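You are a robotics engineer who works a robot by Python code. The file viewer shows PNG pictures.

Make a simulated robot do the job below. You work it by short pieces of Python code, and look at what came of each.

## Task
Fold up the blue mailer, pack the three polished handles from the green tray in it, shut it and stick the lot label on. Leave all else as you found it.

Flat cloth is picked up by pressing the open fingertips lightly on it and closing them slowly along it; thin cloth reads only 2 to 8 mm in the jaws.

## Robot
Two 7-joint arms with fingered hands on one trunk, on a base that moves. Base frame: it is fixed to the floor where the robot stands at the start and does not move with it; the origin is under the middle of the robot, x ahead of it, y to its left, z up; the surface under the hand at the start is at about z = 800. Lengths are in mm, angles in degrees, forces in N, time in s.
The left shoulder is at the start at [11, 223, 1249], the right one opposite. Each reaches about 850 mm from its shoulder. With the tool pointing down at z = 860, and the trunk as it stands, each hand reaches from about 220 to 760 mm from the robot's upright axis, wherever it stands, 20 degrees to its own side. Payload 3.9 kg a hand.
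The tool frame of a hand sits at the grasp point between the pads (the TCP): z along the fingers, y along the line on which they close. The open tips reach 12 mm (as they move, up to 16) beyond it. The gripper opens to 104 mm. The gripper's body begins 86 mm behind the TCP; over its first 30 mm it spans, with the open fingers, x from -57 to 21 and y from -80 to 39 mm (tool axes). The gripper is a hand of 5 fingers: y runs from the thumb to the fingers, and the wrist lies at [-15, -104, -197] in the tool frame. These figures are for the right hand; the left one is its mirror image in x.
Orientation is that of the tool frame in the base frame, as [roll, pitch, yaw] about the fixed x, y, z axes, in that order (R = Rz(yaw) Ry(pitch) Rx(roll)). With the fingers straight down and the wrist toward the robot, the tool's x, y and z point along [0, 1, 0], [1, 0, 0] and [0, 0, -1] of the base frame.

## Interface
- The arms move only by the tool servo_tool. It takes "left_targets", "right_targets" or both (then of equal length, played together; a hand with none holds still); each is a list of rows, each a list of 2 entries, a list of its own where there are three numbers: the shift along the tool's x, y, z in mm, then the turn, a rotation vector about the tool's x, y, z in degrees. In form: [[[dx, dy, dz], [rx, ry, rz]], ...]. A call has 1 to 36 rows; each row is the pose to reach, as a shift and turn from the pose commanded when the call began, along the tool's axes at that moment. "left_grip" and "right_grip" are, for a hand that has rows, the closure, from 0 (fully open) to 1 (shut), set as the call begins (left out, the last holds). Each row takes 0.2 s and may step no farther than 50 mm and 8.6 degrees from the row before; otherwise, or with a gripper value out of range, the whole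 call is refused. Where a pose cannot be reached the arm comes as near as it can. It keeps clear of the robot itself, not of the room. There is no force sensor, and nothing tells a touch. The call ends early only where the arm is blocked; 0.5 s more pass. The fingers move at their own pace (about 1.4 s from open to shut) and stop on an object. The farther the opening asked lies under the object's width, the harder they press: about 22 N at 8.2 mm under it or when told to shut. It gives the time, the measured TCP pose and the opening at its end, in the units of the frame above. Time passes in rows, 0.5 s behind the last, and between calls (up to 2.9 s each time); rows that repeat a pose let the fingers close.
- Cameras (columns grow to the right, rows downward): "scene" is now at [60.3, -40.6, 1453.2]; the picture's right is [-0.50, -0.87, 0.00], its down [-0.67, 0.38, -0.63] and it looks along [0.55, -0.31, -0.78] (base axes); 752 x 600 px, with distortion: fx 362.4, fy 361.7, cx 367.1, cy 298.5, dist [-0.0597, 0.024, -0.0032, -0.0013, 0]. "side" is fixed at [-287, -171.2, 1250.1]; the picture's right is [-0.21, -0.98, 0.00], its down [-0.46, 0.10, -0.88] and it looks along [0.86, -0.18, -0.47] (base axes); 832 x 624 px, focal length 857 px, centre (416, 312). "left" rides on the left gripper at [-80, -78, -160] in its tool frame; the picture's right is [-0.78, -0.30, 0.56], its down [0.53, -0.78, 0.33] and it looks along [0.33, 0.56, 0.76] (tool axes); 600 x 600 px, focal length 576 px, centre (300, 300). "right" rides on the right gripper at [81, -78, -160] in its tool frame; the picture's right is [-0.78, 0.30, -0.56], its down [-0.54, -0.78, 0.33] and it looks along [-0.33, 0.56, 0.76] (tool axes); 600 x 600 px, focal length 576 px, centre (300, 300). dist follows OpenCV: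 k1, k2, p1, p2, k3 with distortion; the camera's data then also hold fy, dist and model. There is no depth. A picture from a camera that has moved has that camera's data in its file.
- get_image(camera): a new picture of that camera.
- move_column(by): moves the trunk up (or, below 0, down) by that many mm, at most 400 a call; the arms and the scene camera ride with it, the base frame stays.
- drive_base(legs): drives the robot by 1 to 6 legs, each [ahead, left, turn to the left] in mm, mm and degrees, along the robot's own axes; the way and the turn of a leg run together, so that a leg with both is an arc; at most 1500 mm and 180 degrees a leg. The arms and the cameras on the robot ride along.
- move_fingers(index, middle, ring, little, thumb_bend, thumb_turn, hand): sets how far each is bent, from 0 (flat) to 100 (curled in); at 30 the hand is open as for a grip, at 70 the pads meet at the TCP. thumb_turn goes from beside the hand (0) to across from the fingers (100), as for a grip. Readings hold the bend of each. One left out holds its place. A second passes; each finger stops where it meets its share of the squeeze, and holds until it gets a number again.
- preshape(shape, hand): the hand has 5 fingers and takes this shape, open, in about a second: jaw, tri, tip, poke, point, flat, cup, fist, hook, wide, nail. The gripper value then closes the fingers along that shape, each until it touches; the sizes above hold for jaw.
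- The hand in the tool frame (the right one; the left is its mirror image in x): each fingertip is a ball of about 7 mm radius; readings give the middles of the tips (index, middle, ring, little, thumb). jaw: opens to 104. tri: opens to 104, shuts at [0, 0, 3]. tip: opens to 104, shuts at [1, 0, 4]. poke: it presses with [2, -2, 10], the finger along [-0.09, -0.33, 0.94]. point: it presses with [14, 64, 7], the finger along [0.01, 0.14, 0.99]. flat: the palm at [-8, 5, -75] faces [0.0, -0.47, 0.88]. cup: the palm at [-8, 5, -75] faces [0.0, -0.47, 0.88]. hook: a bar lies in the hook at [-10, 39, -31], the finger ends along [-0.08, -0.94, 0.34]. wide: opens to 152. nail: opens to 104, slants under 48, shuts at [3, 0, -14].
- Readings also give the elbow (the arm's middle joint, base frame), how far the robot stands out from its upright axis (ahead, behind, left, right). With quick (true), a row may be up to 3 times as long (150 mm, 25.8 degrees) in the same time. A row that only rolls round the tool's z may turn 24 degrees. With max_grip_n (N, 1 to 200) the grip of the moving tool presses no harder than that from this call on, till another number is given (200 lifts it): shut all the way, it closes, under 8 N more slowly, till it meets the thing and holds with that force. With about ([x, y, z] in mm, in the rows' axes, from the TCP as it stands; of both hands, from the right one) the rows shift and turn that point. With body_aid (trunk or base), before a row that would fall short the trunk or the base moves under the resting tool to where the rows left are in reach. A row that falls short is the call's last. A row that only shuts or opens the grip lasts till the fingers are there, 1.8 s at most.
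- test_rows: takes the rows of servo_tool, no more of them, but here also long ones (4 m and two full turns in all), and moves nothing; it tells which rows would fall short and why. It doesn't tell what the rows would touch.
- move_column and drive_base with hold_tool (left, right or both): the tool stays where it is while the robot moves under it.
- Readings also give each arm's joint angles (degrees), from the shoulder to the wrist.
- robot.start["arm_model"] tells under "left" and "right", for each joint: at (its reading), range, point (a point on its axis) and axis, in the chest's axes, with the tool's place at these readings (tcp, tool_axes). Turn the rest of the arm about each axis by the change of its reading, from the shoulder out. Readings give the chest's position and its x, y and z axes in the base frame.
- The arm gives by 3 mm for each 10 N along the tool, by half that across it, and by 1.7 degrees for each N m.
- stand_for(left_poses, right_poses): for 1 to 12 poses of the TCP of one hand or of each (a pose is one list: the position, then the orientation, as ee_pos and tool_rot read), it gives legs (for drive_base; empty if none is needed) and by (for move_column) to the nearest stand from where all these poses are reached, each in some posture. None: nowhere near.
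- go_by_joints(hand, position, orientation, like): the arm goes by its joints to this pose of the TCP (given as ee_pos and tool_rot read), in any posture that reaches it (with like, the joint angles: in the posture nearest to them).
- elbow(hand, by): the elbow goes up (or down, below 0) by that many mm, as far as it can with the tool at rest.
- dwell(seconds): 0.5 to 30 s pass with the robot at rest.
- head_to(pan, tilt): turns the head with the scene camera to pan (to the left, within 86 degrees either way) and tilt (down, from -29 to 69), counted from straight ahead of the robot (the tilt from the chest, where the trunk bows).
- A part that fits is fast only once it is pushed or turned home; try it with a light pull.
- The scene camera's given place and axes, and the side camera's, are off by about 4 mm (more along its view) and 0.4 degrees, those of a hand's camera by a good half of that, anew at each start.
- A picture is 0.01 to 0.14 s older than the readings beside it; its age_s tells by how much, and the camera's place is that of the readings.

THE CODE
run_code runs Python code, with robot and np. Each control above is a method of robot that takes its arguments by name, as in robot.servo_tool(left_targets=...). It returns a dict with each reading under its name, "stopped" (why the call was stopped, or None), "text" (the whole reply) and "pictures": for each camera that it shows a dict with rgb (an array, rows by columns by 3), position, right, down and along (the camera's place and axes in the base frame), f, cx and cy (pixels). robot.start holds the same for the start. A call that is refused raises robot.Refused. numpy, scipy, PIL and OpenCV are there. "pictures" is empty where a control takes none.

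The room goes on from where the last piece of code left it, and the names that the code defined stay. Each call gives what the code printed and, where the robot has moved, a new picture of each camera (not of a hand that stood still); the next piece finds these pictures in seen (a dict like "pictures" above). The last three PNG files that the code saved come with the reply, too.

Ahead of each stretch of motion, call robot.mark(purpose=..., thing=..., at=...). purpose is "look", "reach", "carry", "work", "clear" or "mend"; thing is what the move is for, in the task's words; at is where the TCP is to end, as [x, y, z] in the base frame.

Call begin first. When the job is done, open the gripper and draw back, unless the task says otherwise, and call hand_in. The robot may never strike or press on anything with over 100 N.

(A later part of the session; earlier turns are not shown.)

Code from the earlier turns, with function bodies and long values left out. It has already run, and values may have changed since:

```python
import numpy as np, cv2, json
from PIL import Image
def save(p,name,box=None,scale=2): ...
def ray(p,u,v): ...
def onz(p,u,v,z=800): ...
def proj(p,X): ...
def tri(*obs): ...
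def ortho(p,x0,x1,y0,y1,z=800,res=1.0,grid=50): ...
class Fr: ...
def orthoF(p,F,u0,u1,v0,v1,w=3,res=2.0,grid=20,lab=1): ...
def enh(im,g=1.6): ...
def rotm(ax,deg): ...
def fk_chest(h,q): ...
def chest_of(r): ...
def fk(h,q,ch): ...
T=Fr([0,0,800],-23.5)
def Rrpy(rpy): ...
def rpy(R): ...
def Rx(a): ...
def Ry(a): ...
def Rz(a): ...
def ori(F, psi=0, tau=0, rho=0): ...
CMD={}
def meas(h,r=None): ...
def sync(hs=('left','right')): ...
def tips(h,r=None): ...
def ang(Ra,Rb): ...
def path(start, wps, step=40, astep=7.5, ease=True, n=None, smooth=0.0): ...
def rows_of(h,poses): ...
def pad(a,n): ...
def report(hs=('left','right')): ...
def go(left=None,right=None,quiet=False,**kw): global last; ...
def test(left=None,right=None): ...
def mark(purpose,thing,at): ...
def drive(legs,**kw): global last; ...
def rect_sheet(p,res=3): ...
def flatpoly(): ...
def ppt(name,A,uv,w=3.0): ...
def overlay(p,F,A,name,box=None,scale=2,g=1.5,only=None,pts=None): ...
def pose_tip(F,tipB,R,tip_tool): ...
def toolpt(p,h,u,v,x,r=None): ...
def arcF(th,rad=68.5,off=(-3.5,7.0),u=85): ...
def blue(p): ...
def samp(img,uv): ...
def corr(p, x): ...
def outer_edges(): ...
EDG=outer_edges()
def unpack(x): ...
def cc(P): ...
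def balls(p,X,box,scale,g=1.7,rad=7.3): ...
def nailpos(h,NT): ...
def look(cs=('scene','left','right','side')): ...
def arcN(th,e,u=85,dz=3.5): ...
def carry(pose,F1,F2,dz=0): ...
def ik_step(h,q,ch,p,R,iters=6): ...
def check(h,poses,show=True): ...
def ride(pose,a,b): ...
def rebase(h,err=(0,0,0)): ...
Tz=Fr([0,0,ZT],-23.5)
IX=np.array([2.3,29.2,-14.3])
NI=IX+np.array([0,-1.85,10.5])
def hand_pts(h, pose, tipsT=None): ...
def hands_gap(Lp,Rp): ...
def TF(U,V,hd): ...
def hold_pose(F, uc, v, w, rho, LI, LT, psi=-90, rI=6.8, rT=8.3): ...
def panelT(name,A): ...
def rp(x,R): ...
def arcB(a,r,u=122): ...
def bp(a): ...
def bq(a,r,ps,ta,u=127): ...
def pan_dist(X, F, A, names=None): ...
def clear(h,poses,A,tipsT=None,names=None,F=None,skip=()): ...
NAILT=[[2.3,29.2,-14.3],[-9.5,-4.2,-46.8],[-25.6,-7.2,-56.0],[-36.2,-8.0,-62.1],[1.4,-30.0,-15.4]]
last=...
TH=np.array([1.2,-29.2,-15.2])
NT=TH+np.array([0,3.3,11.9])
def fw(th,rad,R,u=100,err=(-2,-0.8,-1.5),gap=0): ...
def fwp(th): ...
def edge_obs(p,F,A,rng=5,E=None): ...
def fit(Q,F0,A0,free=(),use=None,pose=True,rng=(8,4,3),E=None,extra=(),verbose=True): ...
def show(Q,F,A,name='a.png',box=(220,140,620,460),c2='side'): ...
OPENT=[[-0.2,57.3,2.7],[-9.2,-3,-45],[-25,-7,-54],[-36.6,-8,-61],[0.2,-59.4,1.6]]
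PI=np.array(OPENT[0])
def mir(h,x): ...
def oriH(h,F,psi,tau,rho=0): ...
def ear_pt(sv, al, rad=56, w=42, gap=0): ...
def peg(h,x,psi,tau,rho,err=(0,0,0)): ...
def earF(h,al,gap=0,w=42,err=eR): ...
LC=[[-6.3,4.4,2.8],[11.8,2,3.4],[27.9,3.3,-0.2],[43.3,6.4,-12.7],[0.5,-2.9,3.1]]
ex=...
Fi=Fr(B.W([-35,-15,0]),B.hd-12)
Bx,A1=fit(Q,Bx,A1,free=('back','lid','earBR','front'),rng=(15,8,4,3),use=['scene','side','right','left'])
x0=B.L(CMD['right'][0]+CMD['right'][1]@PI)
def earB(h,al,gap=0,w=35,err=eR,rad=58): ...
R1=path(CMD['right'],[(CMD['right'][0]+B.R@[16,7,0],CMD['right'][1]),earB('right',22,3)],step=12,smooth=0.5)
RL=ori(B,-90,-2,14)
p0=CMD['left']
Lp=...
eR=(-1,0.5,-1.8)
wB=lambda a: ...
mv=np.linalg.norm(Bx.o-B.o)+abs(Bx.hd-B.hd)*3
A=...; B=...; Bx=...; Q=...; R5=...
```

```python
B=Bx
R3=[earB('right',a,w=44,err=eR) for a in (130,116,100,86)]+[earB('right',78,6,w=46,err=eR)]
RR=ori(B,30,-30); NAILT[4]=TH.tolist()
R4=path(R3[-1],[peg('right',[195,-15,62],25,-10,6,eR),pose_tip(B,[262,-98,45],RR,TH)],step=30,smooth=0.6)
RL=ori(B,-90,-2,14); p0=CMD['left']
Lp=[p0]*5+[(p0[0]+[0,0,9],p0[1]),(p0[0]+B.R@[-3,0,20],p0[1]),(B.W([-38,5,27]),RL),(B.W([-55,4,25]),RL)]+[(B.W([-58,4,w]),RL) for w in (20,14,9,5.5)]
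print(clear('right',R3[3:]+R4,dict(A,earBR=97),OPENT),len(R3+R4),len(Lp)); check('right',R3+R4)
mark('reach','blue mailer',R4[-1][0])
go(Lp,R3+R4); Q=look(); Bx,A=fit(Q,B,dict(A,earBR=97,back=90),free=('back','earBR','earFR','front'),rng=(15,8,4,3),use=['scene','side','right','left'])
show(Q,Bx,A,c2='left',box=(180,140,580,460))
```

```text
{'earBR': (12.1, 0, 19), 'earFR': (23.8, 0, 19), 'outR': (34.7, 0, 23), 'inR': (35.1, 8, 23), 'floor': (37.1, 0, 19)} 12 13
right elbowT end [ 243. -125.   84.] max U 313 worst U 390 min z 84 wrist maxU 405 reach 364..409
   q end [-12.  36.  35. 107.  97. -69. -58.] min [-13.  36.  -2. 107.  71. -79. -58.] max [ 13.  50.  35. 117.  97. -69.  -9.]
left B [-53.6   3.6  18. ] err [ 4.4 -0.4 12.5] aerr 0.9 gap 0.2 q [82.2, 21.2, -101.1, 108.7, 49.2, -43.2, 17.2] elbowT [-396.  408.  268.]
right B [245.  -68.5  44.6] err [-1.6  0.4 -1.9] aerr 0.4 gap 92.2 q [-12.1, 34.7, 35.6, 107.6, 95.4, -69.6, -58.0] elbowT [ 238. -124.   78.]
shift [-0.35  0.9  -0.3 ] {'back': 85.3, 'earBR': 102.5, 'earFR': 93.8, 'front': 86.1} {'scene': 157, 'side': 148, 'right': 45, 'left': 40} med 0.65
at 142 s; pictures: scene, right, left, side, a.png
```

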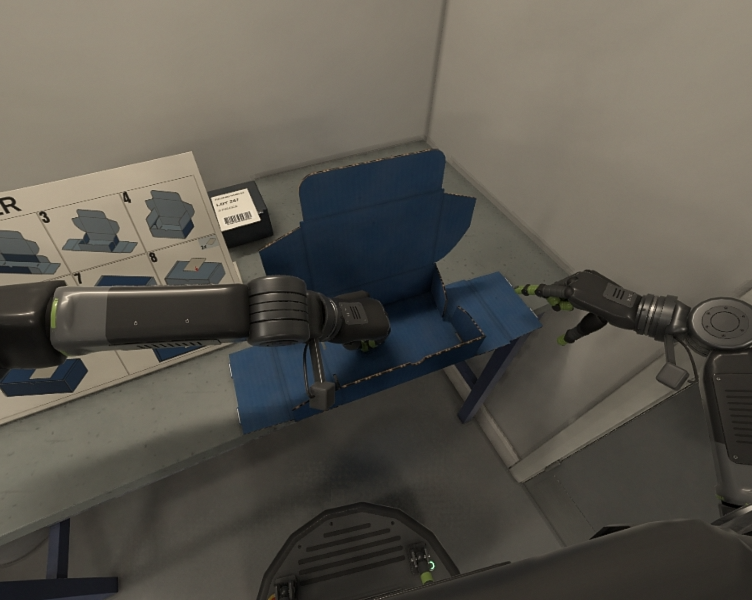

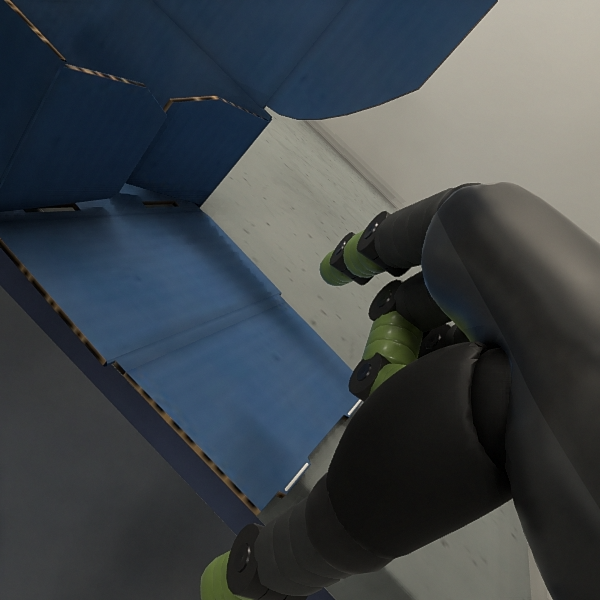

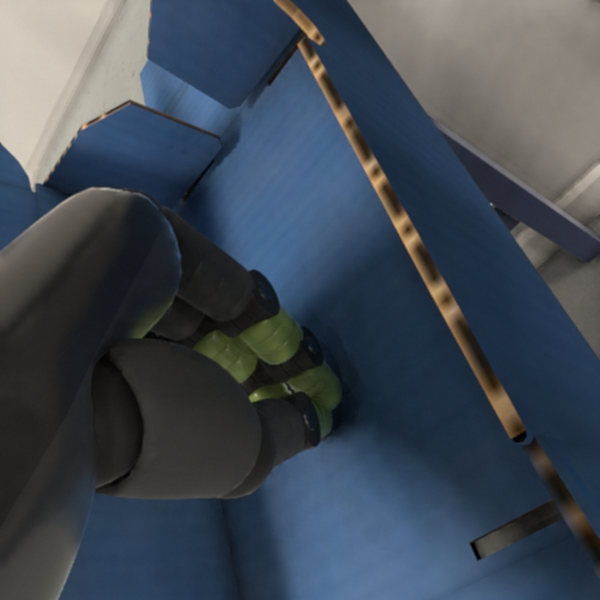

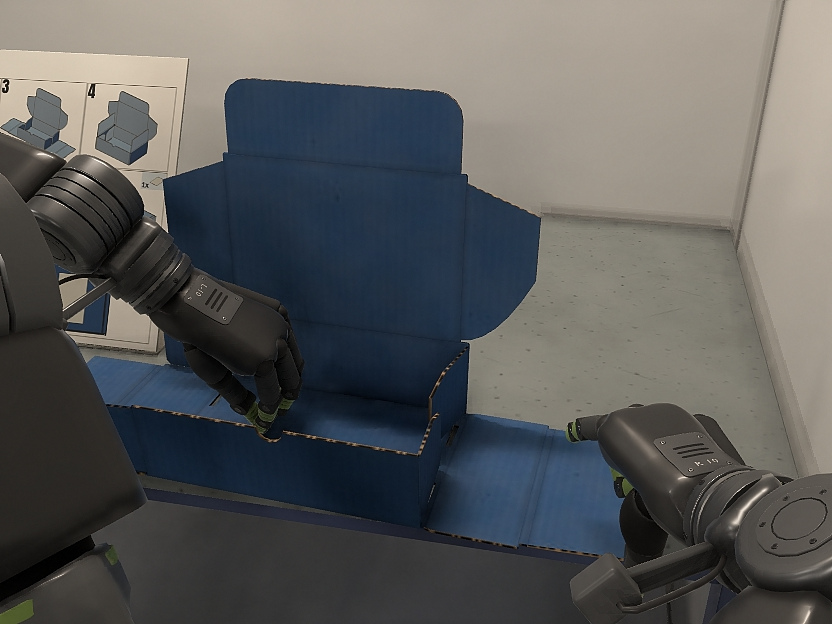

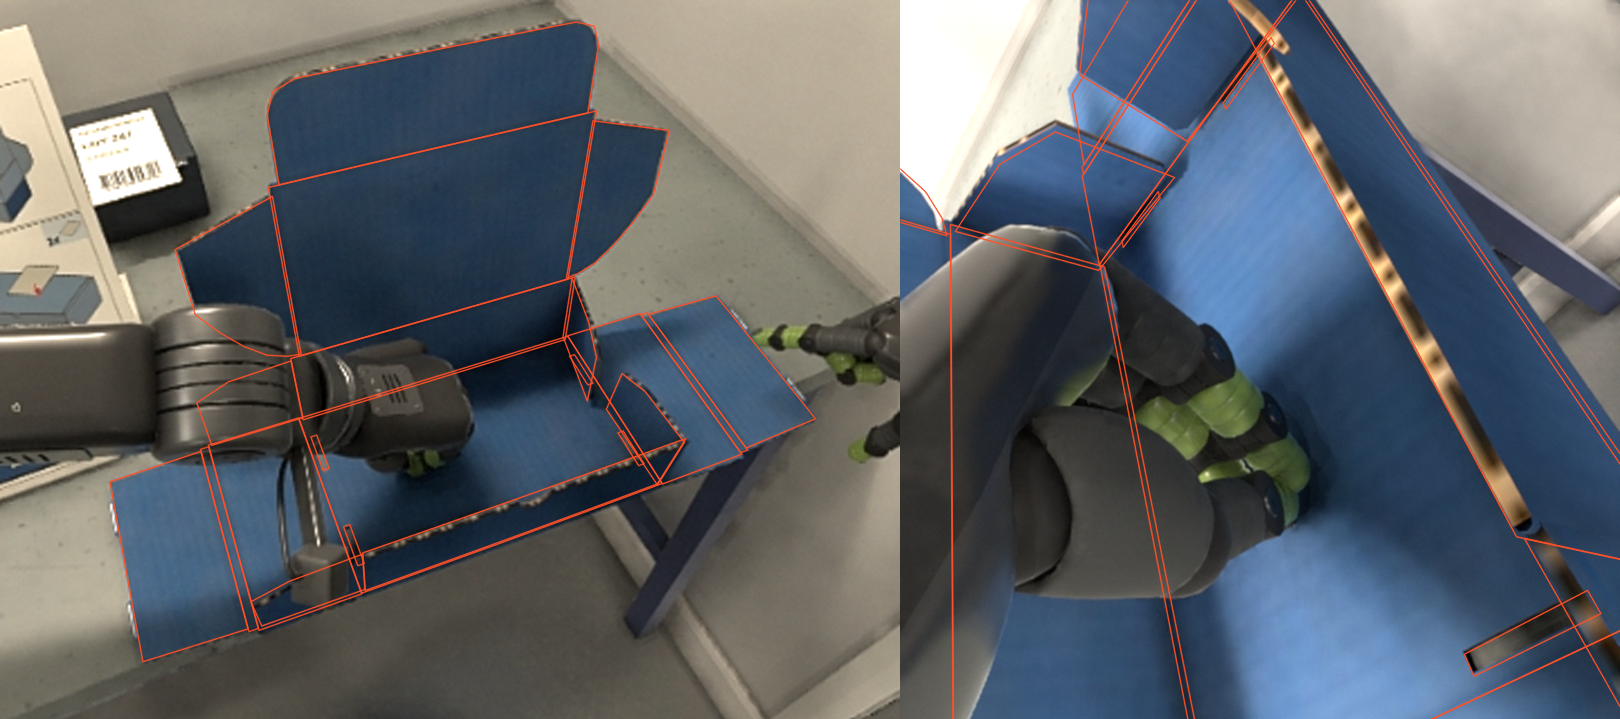

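```python
import inspect
B=Bx
Q=look()
show(Q,B,A,'a.png')
Image.fromarray(np.hstack([enh(Q['left']['rgb'],1.3),enh(Q['right']['rgb'],1.3)])).save('b.png')
save(enh(Q['scene']['rgb'],1.3),'c.png',None,1.6)
report()
print(TH,NT,IX,NI,PI,OPENT,NAILT,LC)
print({k:v for k,v in last.items() if k not in('pictures','text')})
```

```text
left B [-53.2   2.4  18. ] err [ 4.4 -0.4 12.5] aerr 0.9 gap 0.2 q [82.2, 21.2, -101.1, 108.7, 49.2, -43.2, 17.2] elbowT [-396.  408.  268.]
right B [245.7 -68.1  44.6] err [-1.6  0.4 -1.9] aerr 0.4 gap 92.2 q [-12.1, 34.7, 35.6, 107.6, 95.4, -69.6, -58.0] elbowT [ 238. -124.   78.]
[  1.2 -29.2 -15.2] [  1.2 -25.9  -3.3] [  2.3  29.2 -14.3] [ 2.3  27.35 -3.8 ] [-0.2 57.3  2.7] [[-0.2, 57.3, 2.7], [-9.2, -3, -45], [-25, -7, -54], [-36.6, -8, -61], [0.2, -59.4, 1.6]] [[2.3, 29.2, -14.3], [-9.5, -4.2, -46.8], [-25.6, -7.2, -56.0], [-36.2, -8.0, -62.1], [1.2, -29.2, -15.2]] [[-6.3, 4.4, 2.8], [11.8, 2, 3.4], [27.9, 3.3, -0.2], [43.3, 6.4, -12.7], [0.5, -2.9, 3.1]]
{'stopped': None, 'clock': 139.9, 'left_ee_pos': [339.8, -164.0, 816.4], 'left_tool_rot': [177.2, -14.1, -27.9], 'left_finger_gap': 0.2, 'left_shape': 'jaw', 'left_bend': [71.0, 71.0, 71.0, 71.0, 70.0, 100.0], 'left_fingertips': [[-6.0, 2.7, 2.3], [12.5, 3.4, 3.7], [27.9, 3.3, -0.2], [42.8, 6.1, -12.9], [2.0, -1.7, 2.2]], 'left_joint angles': [82.2, 21.2, -101.1, 108.7, 49.2, -43.2, 17.2], 'left_elbow': [532.1, 200.5, 1068.4], 'right_ee_pos': [137.2, -394.9, 843.0], 'right_tool_rot': [149.7, 0.2, 92.2], 'right_finger_gap': 92.2, 'right_shape': 'nail', 'right_bend': [30.0, 93.0, 95.0, 96.0, 34.0, 97.0], 'right_fingertips': [[0.9, 59.1, 2.0], [-9.8, -3.3, -46.8], [-24.5, -6.8, -55.3], [-37.1, -8.4, -62.6], [0.5, -58.4, 1.9]], 'right_joint angles': [-12.1, 34.7, 35.6, 107.6, 95.4, -69.6, -58.0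], 'right_elbow': [-209.0, -169.0, 877.7], "left joints allow a turn about the tool's z of": [190.0, -100.0], "right joints allow a turn about the tool's z of": [130.0, -150.0], 'trunk travel left (down, up)': [-252.0, 140.0], 'robot x, y, heading': [68.4, 142.3, -37.3], 'stands out': [456.0, 394.0, 385.0, 583.0], 'chest position': [58.6, 151.5, 1135.9], 'chest axes': [[0.7937, -0.6043, -0.0698], [0.6058, 0.7956, 0.0012], [0.0549, -0.0432, 0.9976]], 'head pan, tilt': [-12.0, 48.1]}
at 146 s; pictures: a.png, b.png, c.png
```

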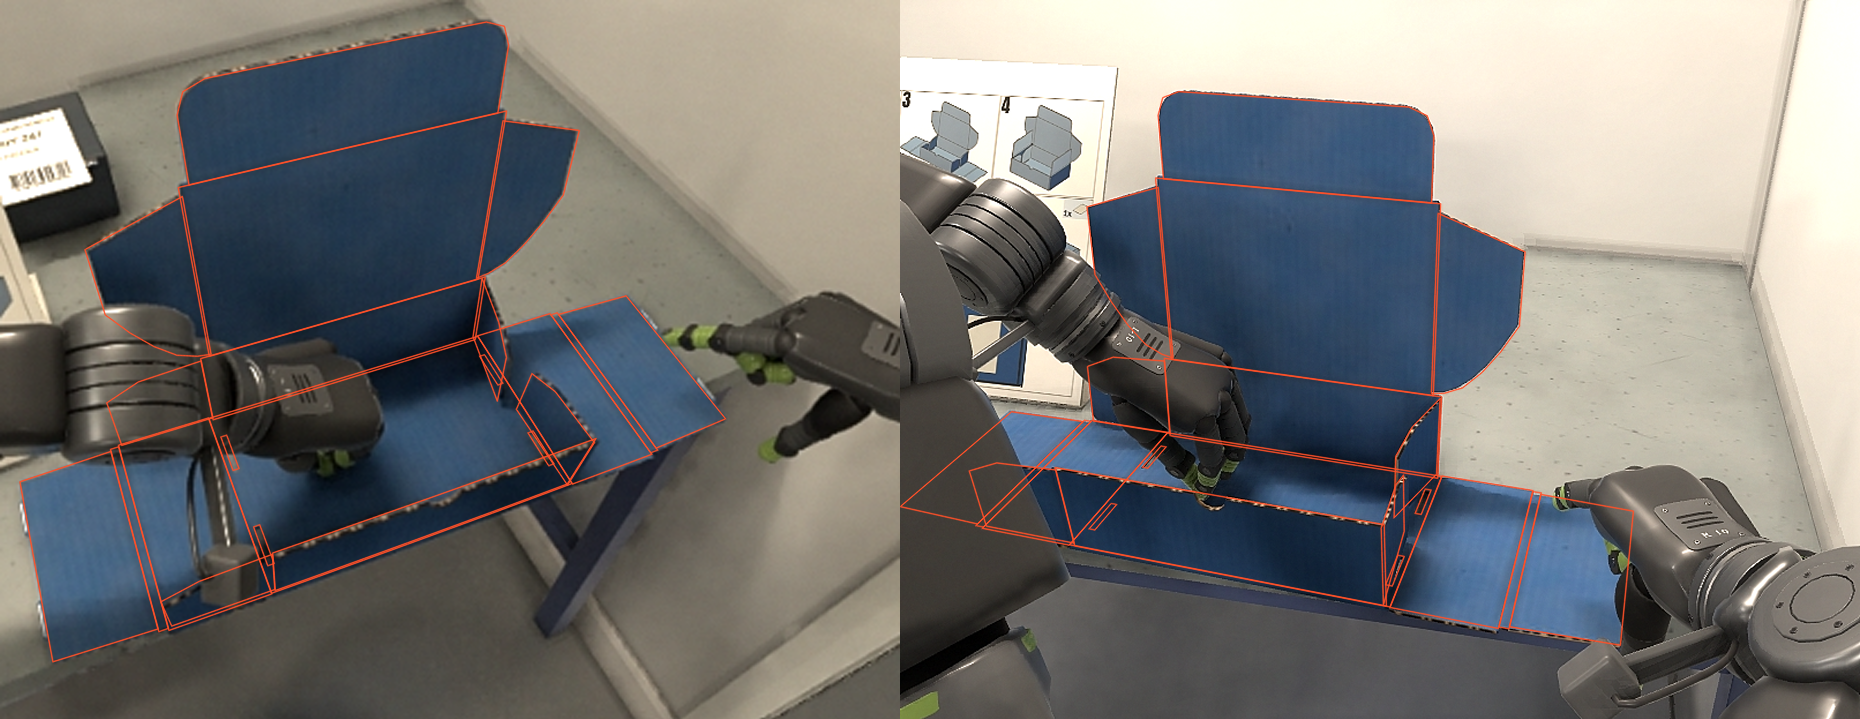

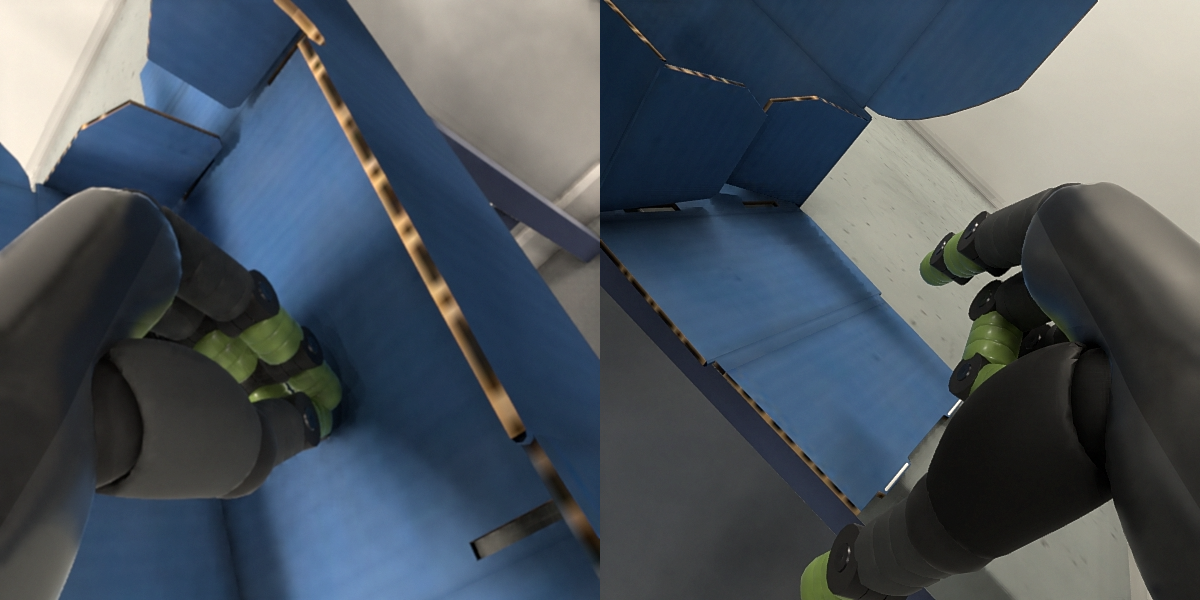

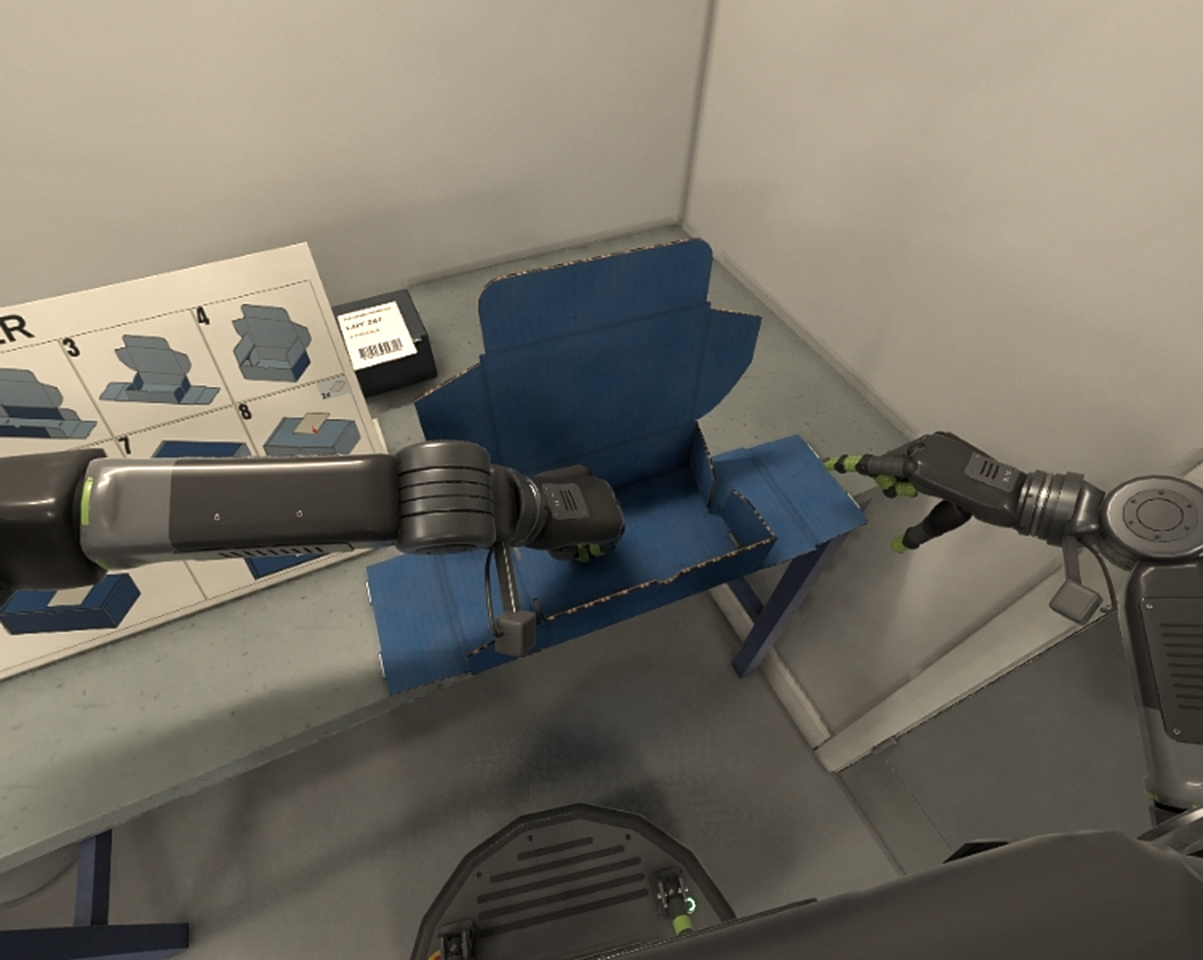

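```python
def side_arc(th,rad=131,off=9.8):
    a=np.radians(th); return np.array([119+rad*np.cos(a)+off*np.sin(a),1.5+rad*np.sin(a)-off*np.cos(a)])
def roll_arc(ph,d=53,off=9.8,C=(112.5,73.5)):
    a=np.radians(ph); return np.array([C[0]-d*np.sin(a)+off*np.cos(a),C[1]+d*np.cos(a)+off*np.sin(a)])
def thR(u,v,w,psi,tau,rho=0): return pose_tip(B,[u,v,w],ori(B,psi,tau,rho),TH)
w1=[thR(260,-95,-10,30,-30),thR(255,-80,-15,30,-30),thR(249,-60,-13,30,-30)]
p1a=path(CMD['right'],w1,step=22,smooth=0.3)
arc=[]
for th,v,psi in [(0,-58,30),(10,-58,32),(20,-56,36),(30,-53,42),(40,-49,48),(50,-43,55),(60,-36,62),(70,-29,68),(80,-23,73),(90,-19,77)]:
    x=side_arc(th,130); arc.append(thR(x[0],v,x[1],psi,-30))
print([side_arc(t,130).round() for t in (0,30,60,90)])
rl=[]
for ph,psi,tau in [(20,79,-29),(35,80,-27),(50,80,-25),(65,80,-22),(78,80,-19),(88,80,-17)]:
    x=roll_arc(ph,54); rl.append(thR(x[0],-17,x[1],psi,tau)); print(ph,x.round())
o=check('right',p1a+arc+rl)
print(hands_gap([CMD['left']],arc+rl))
for i,ps in enumerate(arc):
    Ai=dict(A,outR=10*i); print(10*i,clear('right',[ps],Ai,NAILT))
for ph,ps in zip((20,35,50,65,78,88),rl):
    Ai=dict(A,outR=90,topR=ph/2,inR=ph/2); print(ph,clear('right',[ps],Ai,NAILT))
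```

```text
[array([249.,  -8.]), array([236.,  58.]), array([192., 109.]), array([129., 132.])]
20 [103. 128.]
35 [ 90. 123.]
50 [ 77. 116.]
65 [ 68. 105.]
78 [62. 94.]
88 [59. 85.]
right elbowT end [281.  62. 105.] max U 304 worst U 390 min z 60 wrist maxU 408 reach 412..448
   q end [ 30.  37. -14. 105.  94. -89. -54.] min [-12.  31. -14.  97.  91. -93. -66.] max [ 30.  44.  35. 106. 109. -66. -54.]
(-16, 'row', 15, (8, 19))
0 {'inR': (0.0, 0, 23), 'topR': (23.3, 0, 19), 'outR': (28.9, 0, 19), 'earFR': (95.4, 0, 15), 'floor': (97.9, 0, 19)}
10 {'inR': (0.0, 0, 23), 'topR': (29.0, 0, 19), 'outR': (34.4, 0, 19), 'earFR': (94.3, 0, 15), 'floor': (102.3, 0, 19)}
20 {'inR': (0.0, 0, 23), 'topR': (34.4, 0, 19), 'outR': (39.6, 0, 19), 'earFR': (91.9, 0, 15), 'dustR': (101.1, 0, 15)}
30 {'inR': (0.0, 0, 23), 'topR': (39.9, 0, 19), 'outR': (45.0, 0, 19), 'earFR': (83.3, 0, 19), 'dustR': (89.5, 0, 16)}
40 {'inR': (0.0, 0, 23), 'topR': (43.9, 0, 23), 'outR': (50.3, 0, 23), 'earFR': (75.3, 0, 19), 'dustR': (76.1, 0, 17)}
50 {'inR': (0.0, 0, 23), 'topR': (43.9, 0, 23), 'outR': (50.3, 0, 23), 'dustR': (62.5, 0, 18), 'earFR': (70.5, 0, 19)}
60 {'inR': (0.0, 0, 23), 'topR': (43.9, 0, 23), 'outR': (50.3, 0, 23), 'dustR': (50.8, 0, 18), 'earFR': (70.6, 0, 19)}
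70 {'inR': (0.0, 0, 23), 'topR': (43.9, 0, 23), 'dustR': (46.6, 0, 18), 'outR': (50.3, 0, 23), 'lid': (61.7, 0, 18)}
80 {'inR': (0.0, 0, 23), 'topR': (43.9, 0, 23), 'dustR': (44.0, 0, 18), 'lid': (46.8, 0, 18), 'outR': (50.3, 0, 23)}
90 {'inR': (0.0, 0, 23), 'lid': (42.8, 0, 18), 'dustR': (43.6, 0, 18), 'topR': (43.9, 0, 23), 'tuck': (49.8, 0, 18)}
20 {'inR': (-7.2, 0, 23), 'lid': (41.4, 0, 18), 'topR': (41.4, 0, 23), 'outR': (47.6, 0, 23), 'dustR': (48.1, 0, 9)}
35 {'inR': (-7.3, 0, 23), 'lid': (41.3, 0, 18), 'topR': (42.9, 0, 23), 'outR': (48.9, 0, 23), 'tuck': (49.0, 0, 9)}
50 {'inR': (-6.9, 0, 23), 'lid': (40.4, 0, 18), 'topR': (42.7, 0, 14), 'outR': (49.1, 0, 14), 'dustR': (50.0, 0, 6)}
65 {'inR': (-6.2, 0, 23), 'topR': (37.1, 0, 14), 'lid': (39.1, 0, 18), 'outR': (43.2, 0, 14), 'earFR': (45.6, 0, 14)}
78 {'inR': (-5.4, 0, 23), 'topR': (32.2, 0, 14), 'lid': (37.8, 0, 18), 'outR': (38.0, 0, 14), 'earFR': (39.3, 0, 14)}
88 {'inR': (-4.7, 0, 23), 'topR': (28.2, 0, 14), 'outR': (33.7, 0, 14), 'earFR': (34.2, 0, 14), 'lid': (36.9, 0, 18)}
at 146 s; pictures: none, as the robot has not moved
```

```python
for psi,tau,ph in [(80,-30,75),(65,-30,75),(65,-38,75),(60,-35,75),(80,-40,75),(70,-35,65),(55,-30,75)]:
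    x=roll_arc(ph,53); ps=thR(x[0],-20,x[1],psi,tau)
    print(psi,tau,ph,hands_gap([CMD['left']],[ps]),clear('right',[ps],dict(A,outR=90,topR=ph/2+3,inR=ph/2+3),NAILT))
    check('right',arc+[ps])
print(robot.start['arm_model']['right'])
```

```text
80 -30 75 (13, 'row', 0, (8, 19)) {'inR': (0.2, 0, 23), 'topR': (26.1, 0, 14), 'outR': (32.0, 0, 14), 'earFR': (33.2, 0, 14), 'lid': (43.5, 0, 18)}
right elbowT end [273.  45.  92.] max U 306 worst U 390 min z 63 wrist maxU 408 reach 427..448
   q end [ 25.  36.  -7. 102. 104. -88. -60.] min [ -6.  32.  -7.  97.  91. -93. -63.] max [ 28.  45.  27. 102. 109. -65. -60.]
65 -30 75 (14, 'row', 0, (9, 19)) {'inR': (0.2, 0, 23), 'topR': (27.5, 0, 14), 'earFR': (33.1, 0, 14), 'outR': (33.3, 0, 14), 'lid': (36.8, 0, 18)}
right elbowT end [273.   9.  85.] max U 306 worst U 390 min z 63 wrist maxU 408 reach 390..448
   q end [ 17.  37.  -2. 111.  96. -76. -50.] min [ -6.  32.  -2.  97.  91. -93. -63.] max [ 28.  45.  27. 111. 109. -65. -50.]
65 -38 75 (25, 'row', 0, (9, 19)) {'inR': (0.2, 0, 23), 'topR': (22.7, 0, 14), 'earFR': (28.1, 0, 14), 'outR': (28.4, 0, 14), 'lid': (41.2, 0, 18)}
right elbowT end [257.  -1.  71.] max U 306 worst U 390 min z 63 wrist maxU 408 reach 399..448
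   q end [ 14.  34.   2. 109. 102. -75. -56.] min [ -6.  32.  -1.  97.  91. -93. -63.] max [ 28.  45.  27. 109. 109. -65. -56.]
60 -35 75 (23, 'row', 0, (9, 19)) {'inR': (0.2, 0, 23), 'topR': (25.2, 0, 14), 'earFR': (30.6, 0, 14), 'outR': (31.0, 0, 14), 'lid': (38.6, 0, 18)}
right elbowT end [262. -10.  75.] max U 306 worst U 390 min z 63 wrist maxU 408 reach 382..448
   q end [ 12.  36.   1. 113.  97. -71. -51.] min [ -6.  32.  -1.  97.  91. -93. -63.] max [ 28.  45.  27. 113. 109. -65. -51.]
80 -40 75 (29, 'row', 0, (8, 19)) {'inR': (0.2, 0, 23), 'topR': (19.9, 0, 14), 'outR': (25.8, 0, 14), 'earFR': (26.9, 0, 14), 'lid': (46.0, 0, 18)}
right elbowT end [259.  38.  78.] max U 306 worst U 390 min z 63 wrist maxU 408 reach 430..448
   q end [ 22.  33.  -2.  99. 110. -88. -65.] min [ -6.  32.  -2.  97.  91. -93. -65.] max [ 28.  45.  27. 101. 110. -65. -60.]
70 -35 65 (29, 'row', 0, (9, 19)) {'inR': (-0.4, 0, 23), 'topR': (28.7, 0, 14), 'outR': (34.9, 0, 14), 'earFR': (36.0, 0, 14), 'lid': (41.3, 0, 18)}
right elbowT end [268.  17.  82.] max U 306 worst U 390 min z 63 wrist maxU 408 reach 408..448
   q end [ 19.  36.  -0. 107. 103. -80. -56.] min [ -6.  32.  -1.  97.  91. -93. -63.] max [ 28.  45.  27. 107. 109. -65. -56.]
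55 -30 75 (20, 'row', 0, (9, 19)) {'inR': (0.2, 0, 23), 'topR': (29.1, 0, 14), 'earFR': (34.4, 0, 14), 'lid': (34.6, 0, 18), 'outR': (34.9, 0, 14)}
right elbowT end [274. -14.  84.] max U 306 worst U 390 min z 63 wrist maxU 408 reach 364..448
   q end [ 13.  39.  -1. 117.  90. -67. -42.] min [ -6.  32.  -1.  97.  90. -93. -63.] max [ 28.  45.  27. 117. 109. -65. -42.]
{'at': [12.83, 47.42, 28.46, 128.26, 56.98, -110.31, 12.46], 'range': [[-66.0, 170.0], [-23.0, 147.0], [-147.0, 147.0], [2.0, 144.0], [-164.0, 164.0], [-115.0, 115.0], [-172.0, 172.0]], 'point': [[38.9, -151.5, 0.9], [38.9, -221.0, 1.0], [53.7, -293.5, -63.7], [103.9, -469.0, -204.0], [166.0, -464.8, -127.2], [272.6, -422.9, 43.6], [305.9, -422.9, -0.2]], 'axis': [[0.0, -1.0, 0.0016], [-0.9748, -0.0004, -0.223], [0.1509, -0.7374, -0.6584], [-0.6089, -0.5941, 0.5257], [0.5181, 0.204, 0.8306], [0.1718, -0.9762, 0.1326], [0.6059, -0.0014, -0.7955]], 'slides': [False, False, False, False, False, False, False], 'tcp': [378.0, -408.2, -153.2], 'tool_axes': [[-0.0002, 1.0, -0.002], [1.0, 0.0002, 0.0052], [0.0052, -0.002, -1.0]]}
at 146 s; pictures: none, as the robot has not moved
```

```python
arc=[]
for th,v,psi in [(0,-58,30),(10,-58,32),(20,-56,36),(30,-53,41),(40,-49,46),(50,-43,51),(60,-36,56),(70,-30,60),(80,-25,63),(90,-21,66)]:
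    x=side_arc(th,130); arc.append(thR(x[0],v,x[1],psi,-30))
rl=[]
for ph,psi,tau in [(20,67,-31),(35,68,-32),(50,68,-33),(65,68,-34),(77,68,-35)]:
    x=roll_arc(ph,53); rl.append(thR(x[0],-20,x[1],psi,tau))
mark('reach','right side panel of the mailer',p1a[-1][0])
r=go(right=p1a,right_grip=0.58)
print(B.L(tips('right')).round(1))
Q=r['pictures']
```

```text
right B [233.1 -29.8 -13.8] err [-0.5  1.2 -2.3] aerr 0.4 gap 44.2 q [-6.1, 31.1, 26.4, 99.2, 91.0, -65.6, -64.5] elbowT [225. -93.  56.]
[[223.3 -13.6  13.5]
 [253.6 -48.8  24.4]
 [271.2 -46.7  30.5]
 [282.6 -44.4  35.6]
 [248.8 -59.1 -15.9]]
at 148 s; pictures: scene, right, side
```

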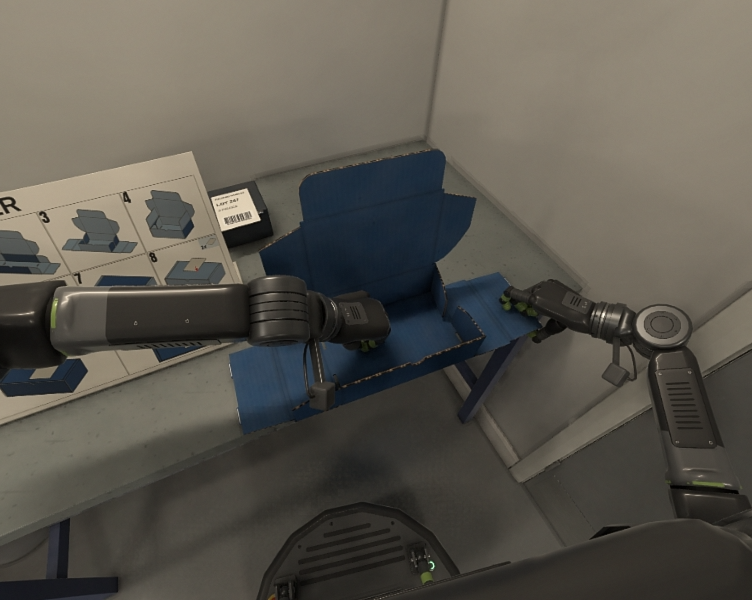

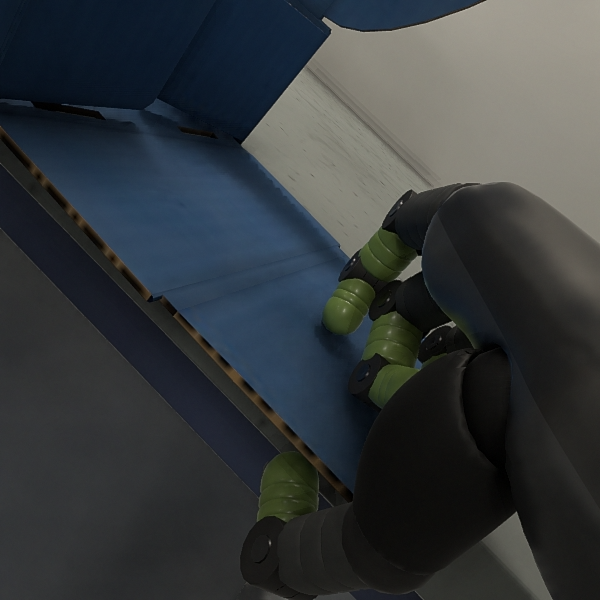

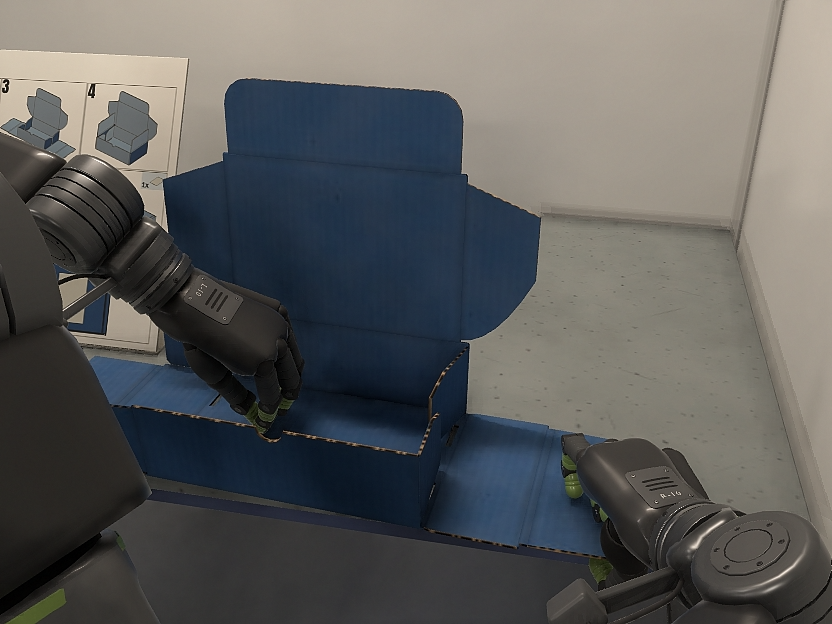

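```python
ps=path(CMD['right'],arc,step=20,smooth=0.3)
print(len(ps))
mark('work','fold the right side wall up',ps[-1][0])
r=go(right=ps)
print(B.L(tips('right')).round(1)); report(['left'])
Q=look()
Bx,Ax=fit(Q,B,dict(A,outR=75,rollR=25,topR=12,inR=12),free=('outR','rollR','earFR','earBR'),use=['scene','side','right'],rng=(14,8,4,3))
show(Q,Bx,Ax)
```

```text
13
right B [ 98.1  -7.  129.9] err [-1.2 -0.5 -3.1] aerr 0.3 gap 44.2 q [20.8, 41.1, 4.6, 105.3, 103.5, -84.4, -52.9] elbowT [296.  18. 108.]
[[ 80.5   0.4 157.1]
 [125.5 -10.3 168.3]
 [138.5   1.8 174.5]
 [146.3  10.3 179.6]
 [128.  -21.  128.6]]
left B [-54.1   4.5  16.8] err [ 3.6  1.7 11.3] aerr 0.9 gap 0.2 q [82.3, 21.2, -101.1, 108.7, 49.3, -43.2, 17.2] elbowT [-394.  406.  267.]
shift [0.23 0.67 0.47] {'outR': 86.1, 'rollR': 12.2, 'earFR': 94.8, 'earBR': 103.2} {'scene': 149, 'side': 106, 'right': 51} med 0.62
at 151 s; pictures: scene, right, side, a.png
```

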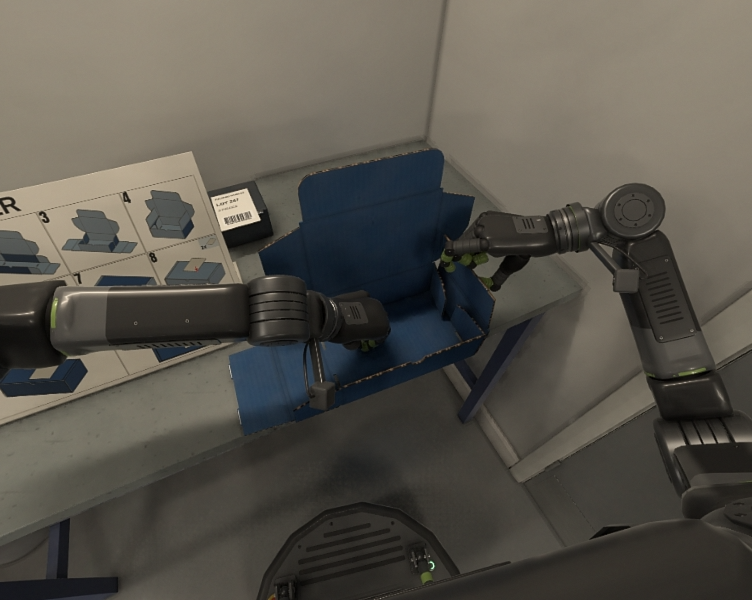

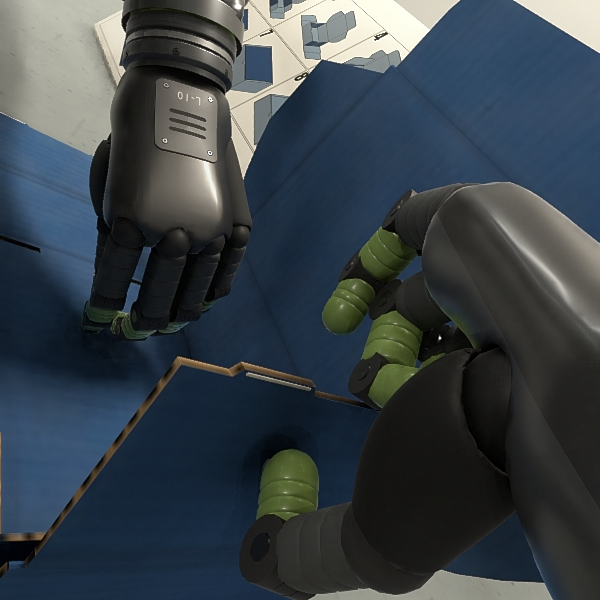

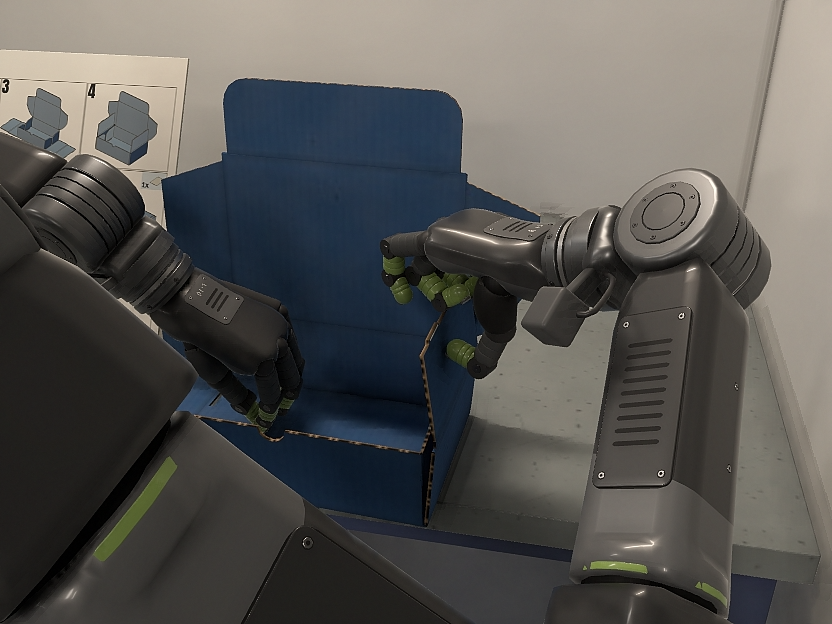

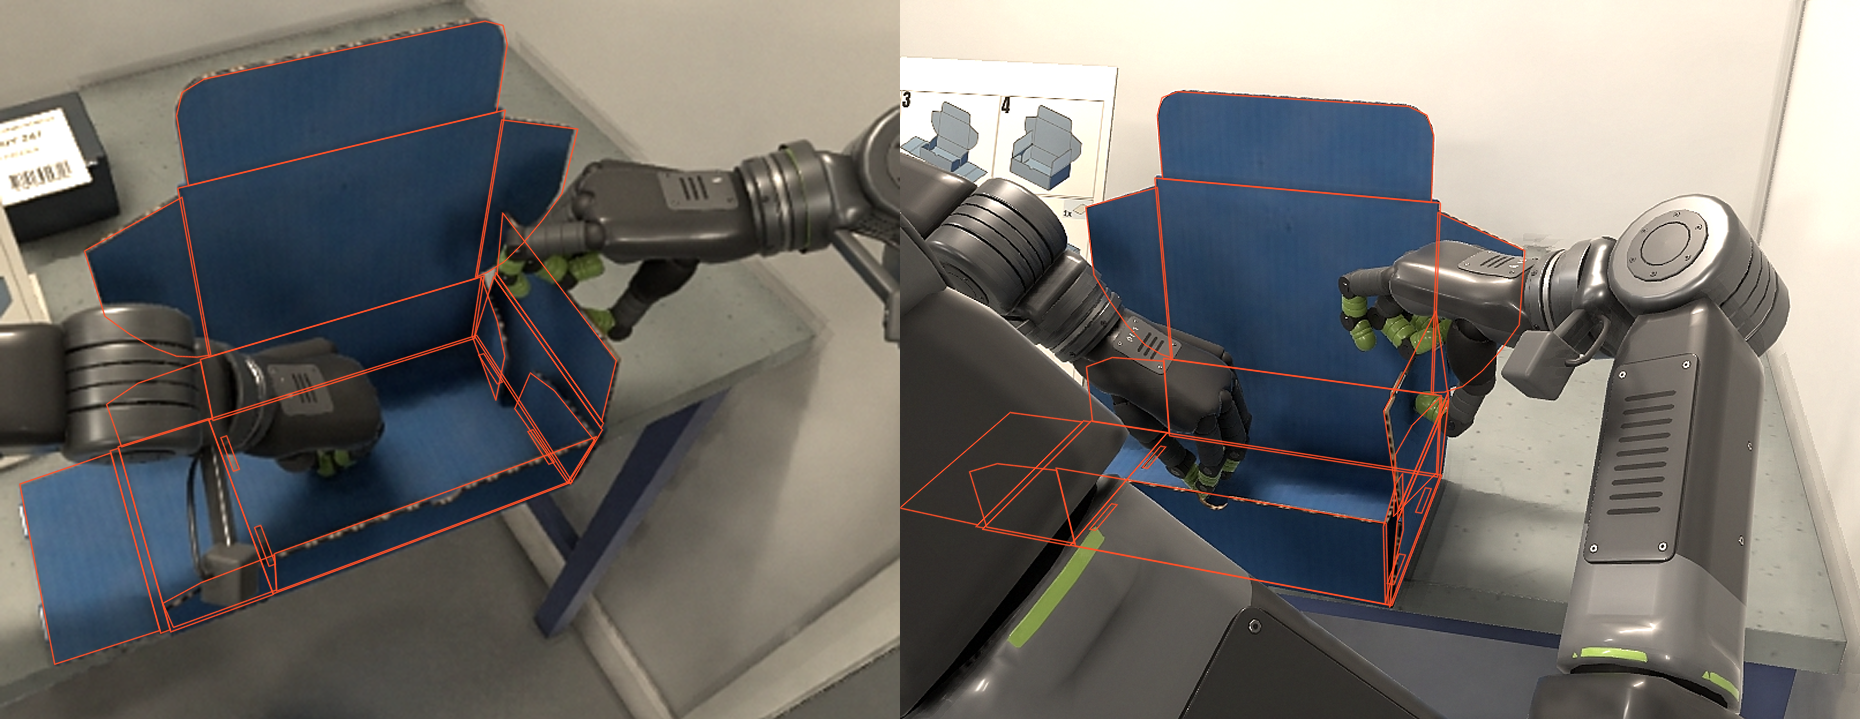

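```python
B=Bx; A=Ax
rl=[]
for ph,psi,tau in [(20,67,-31),(35,68,-32),(50,68,-33),(65,68,-34),(77,68,-35)]:
    x=roll_arc(ph,53); rl.append(thR(x[0]+1,-18,x[1]+2.5,psi,tau))
ps=path(CMD['right'],rl,step=15,smooth=0.3)
print(len(ps))
mark('work','roll the right inner wall over',ps[-1][0])
r=go(right=ps)
print(B.L(tips('right')).round(1)); report(['left'])
Q=look()
Bx,Ax=fit(Q,B,dict(A,outR=90,rollR=80,topR=40,inR=40),free=('outR','rollR'),use=['scene','side','right'],rng=(14,8,4,3))
show(Q,Bx,Ax)
```

```text
7
right B [ 33.1  -4.2 101.3] err [-1.2  0.5 -0.5] aerr 0.5 gap 44.4 q [17.5, 34.0, 0.0, 107.8, 100.5, -79.3, -56.1] elbowT [260.  21.  74.]
[[ 17.4   1.6 130. ]
 [ 63.5  -7.8 137.4]
 [ 76.6   4.5 143. ]
 [ 84.5  13.1 147.8]
 [ 63.7 -17.6  96.2]]
left B [-54.2   4.3  16.8] err [ 3.7  1.7 11.3] aerr 0.9 gap 0.2 q [82.3, 21.2, -101.1, 108.6, 49.3, -43.2, 17.2] elbowT [-394.  406.  267.]
shift [-0.34  0.88  0.29] {'outR': 96.5, 'rollR': 79.4} {'scene': 123, 'side': 97, 'right': 52} med 0.69
at 152 s; pictures: scene, right, side, a.png
```

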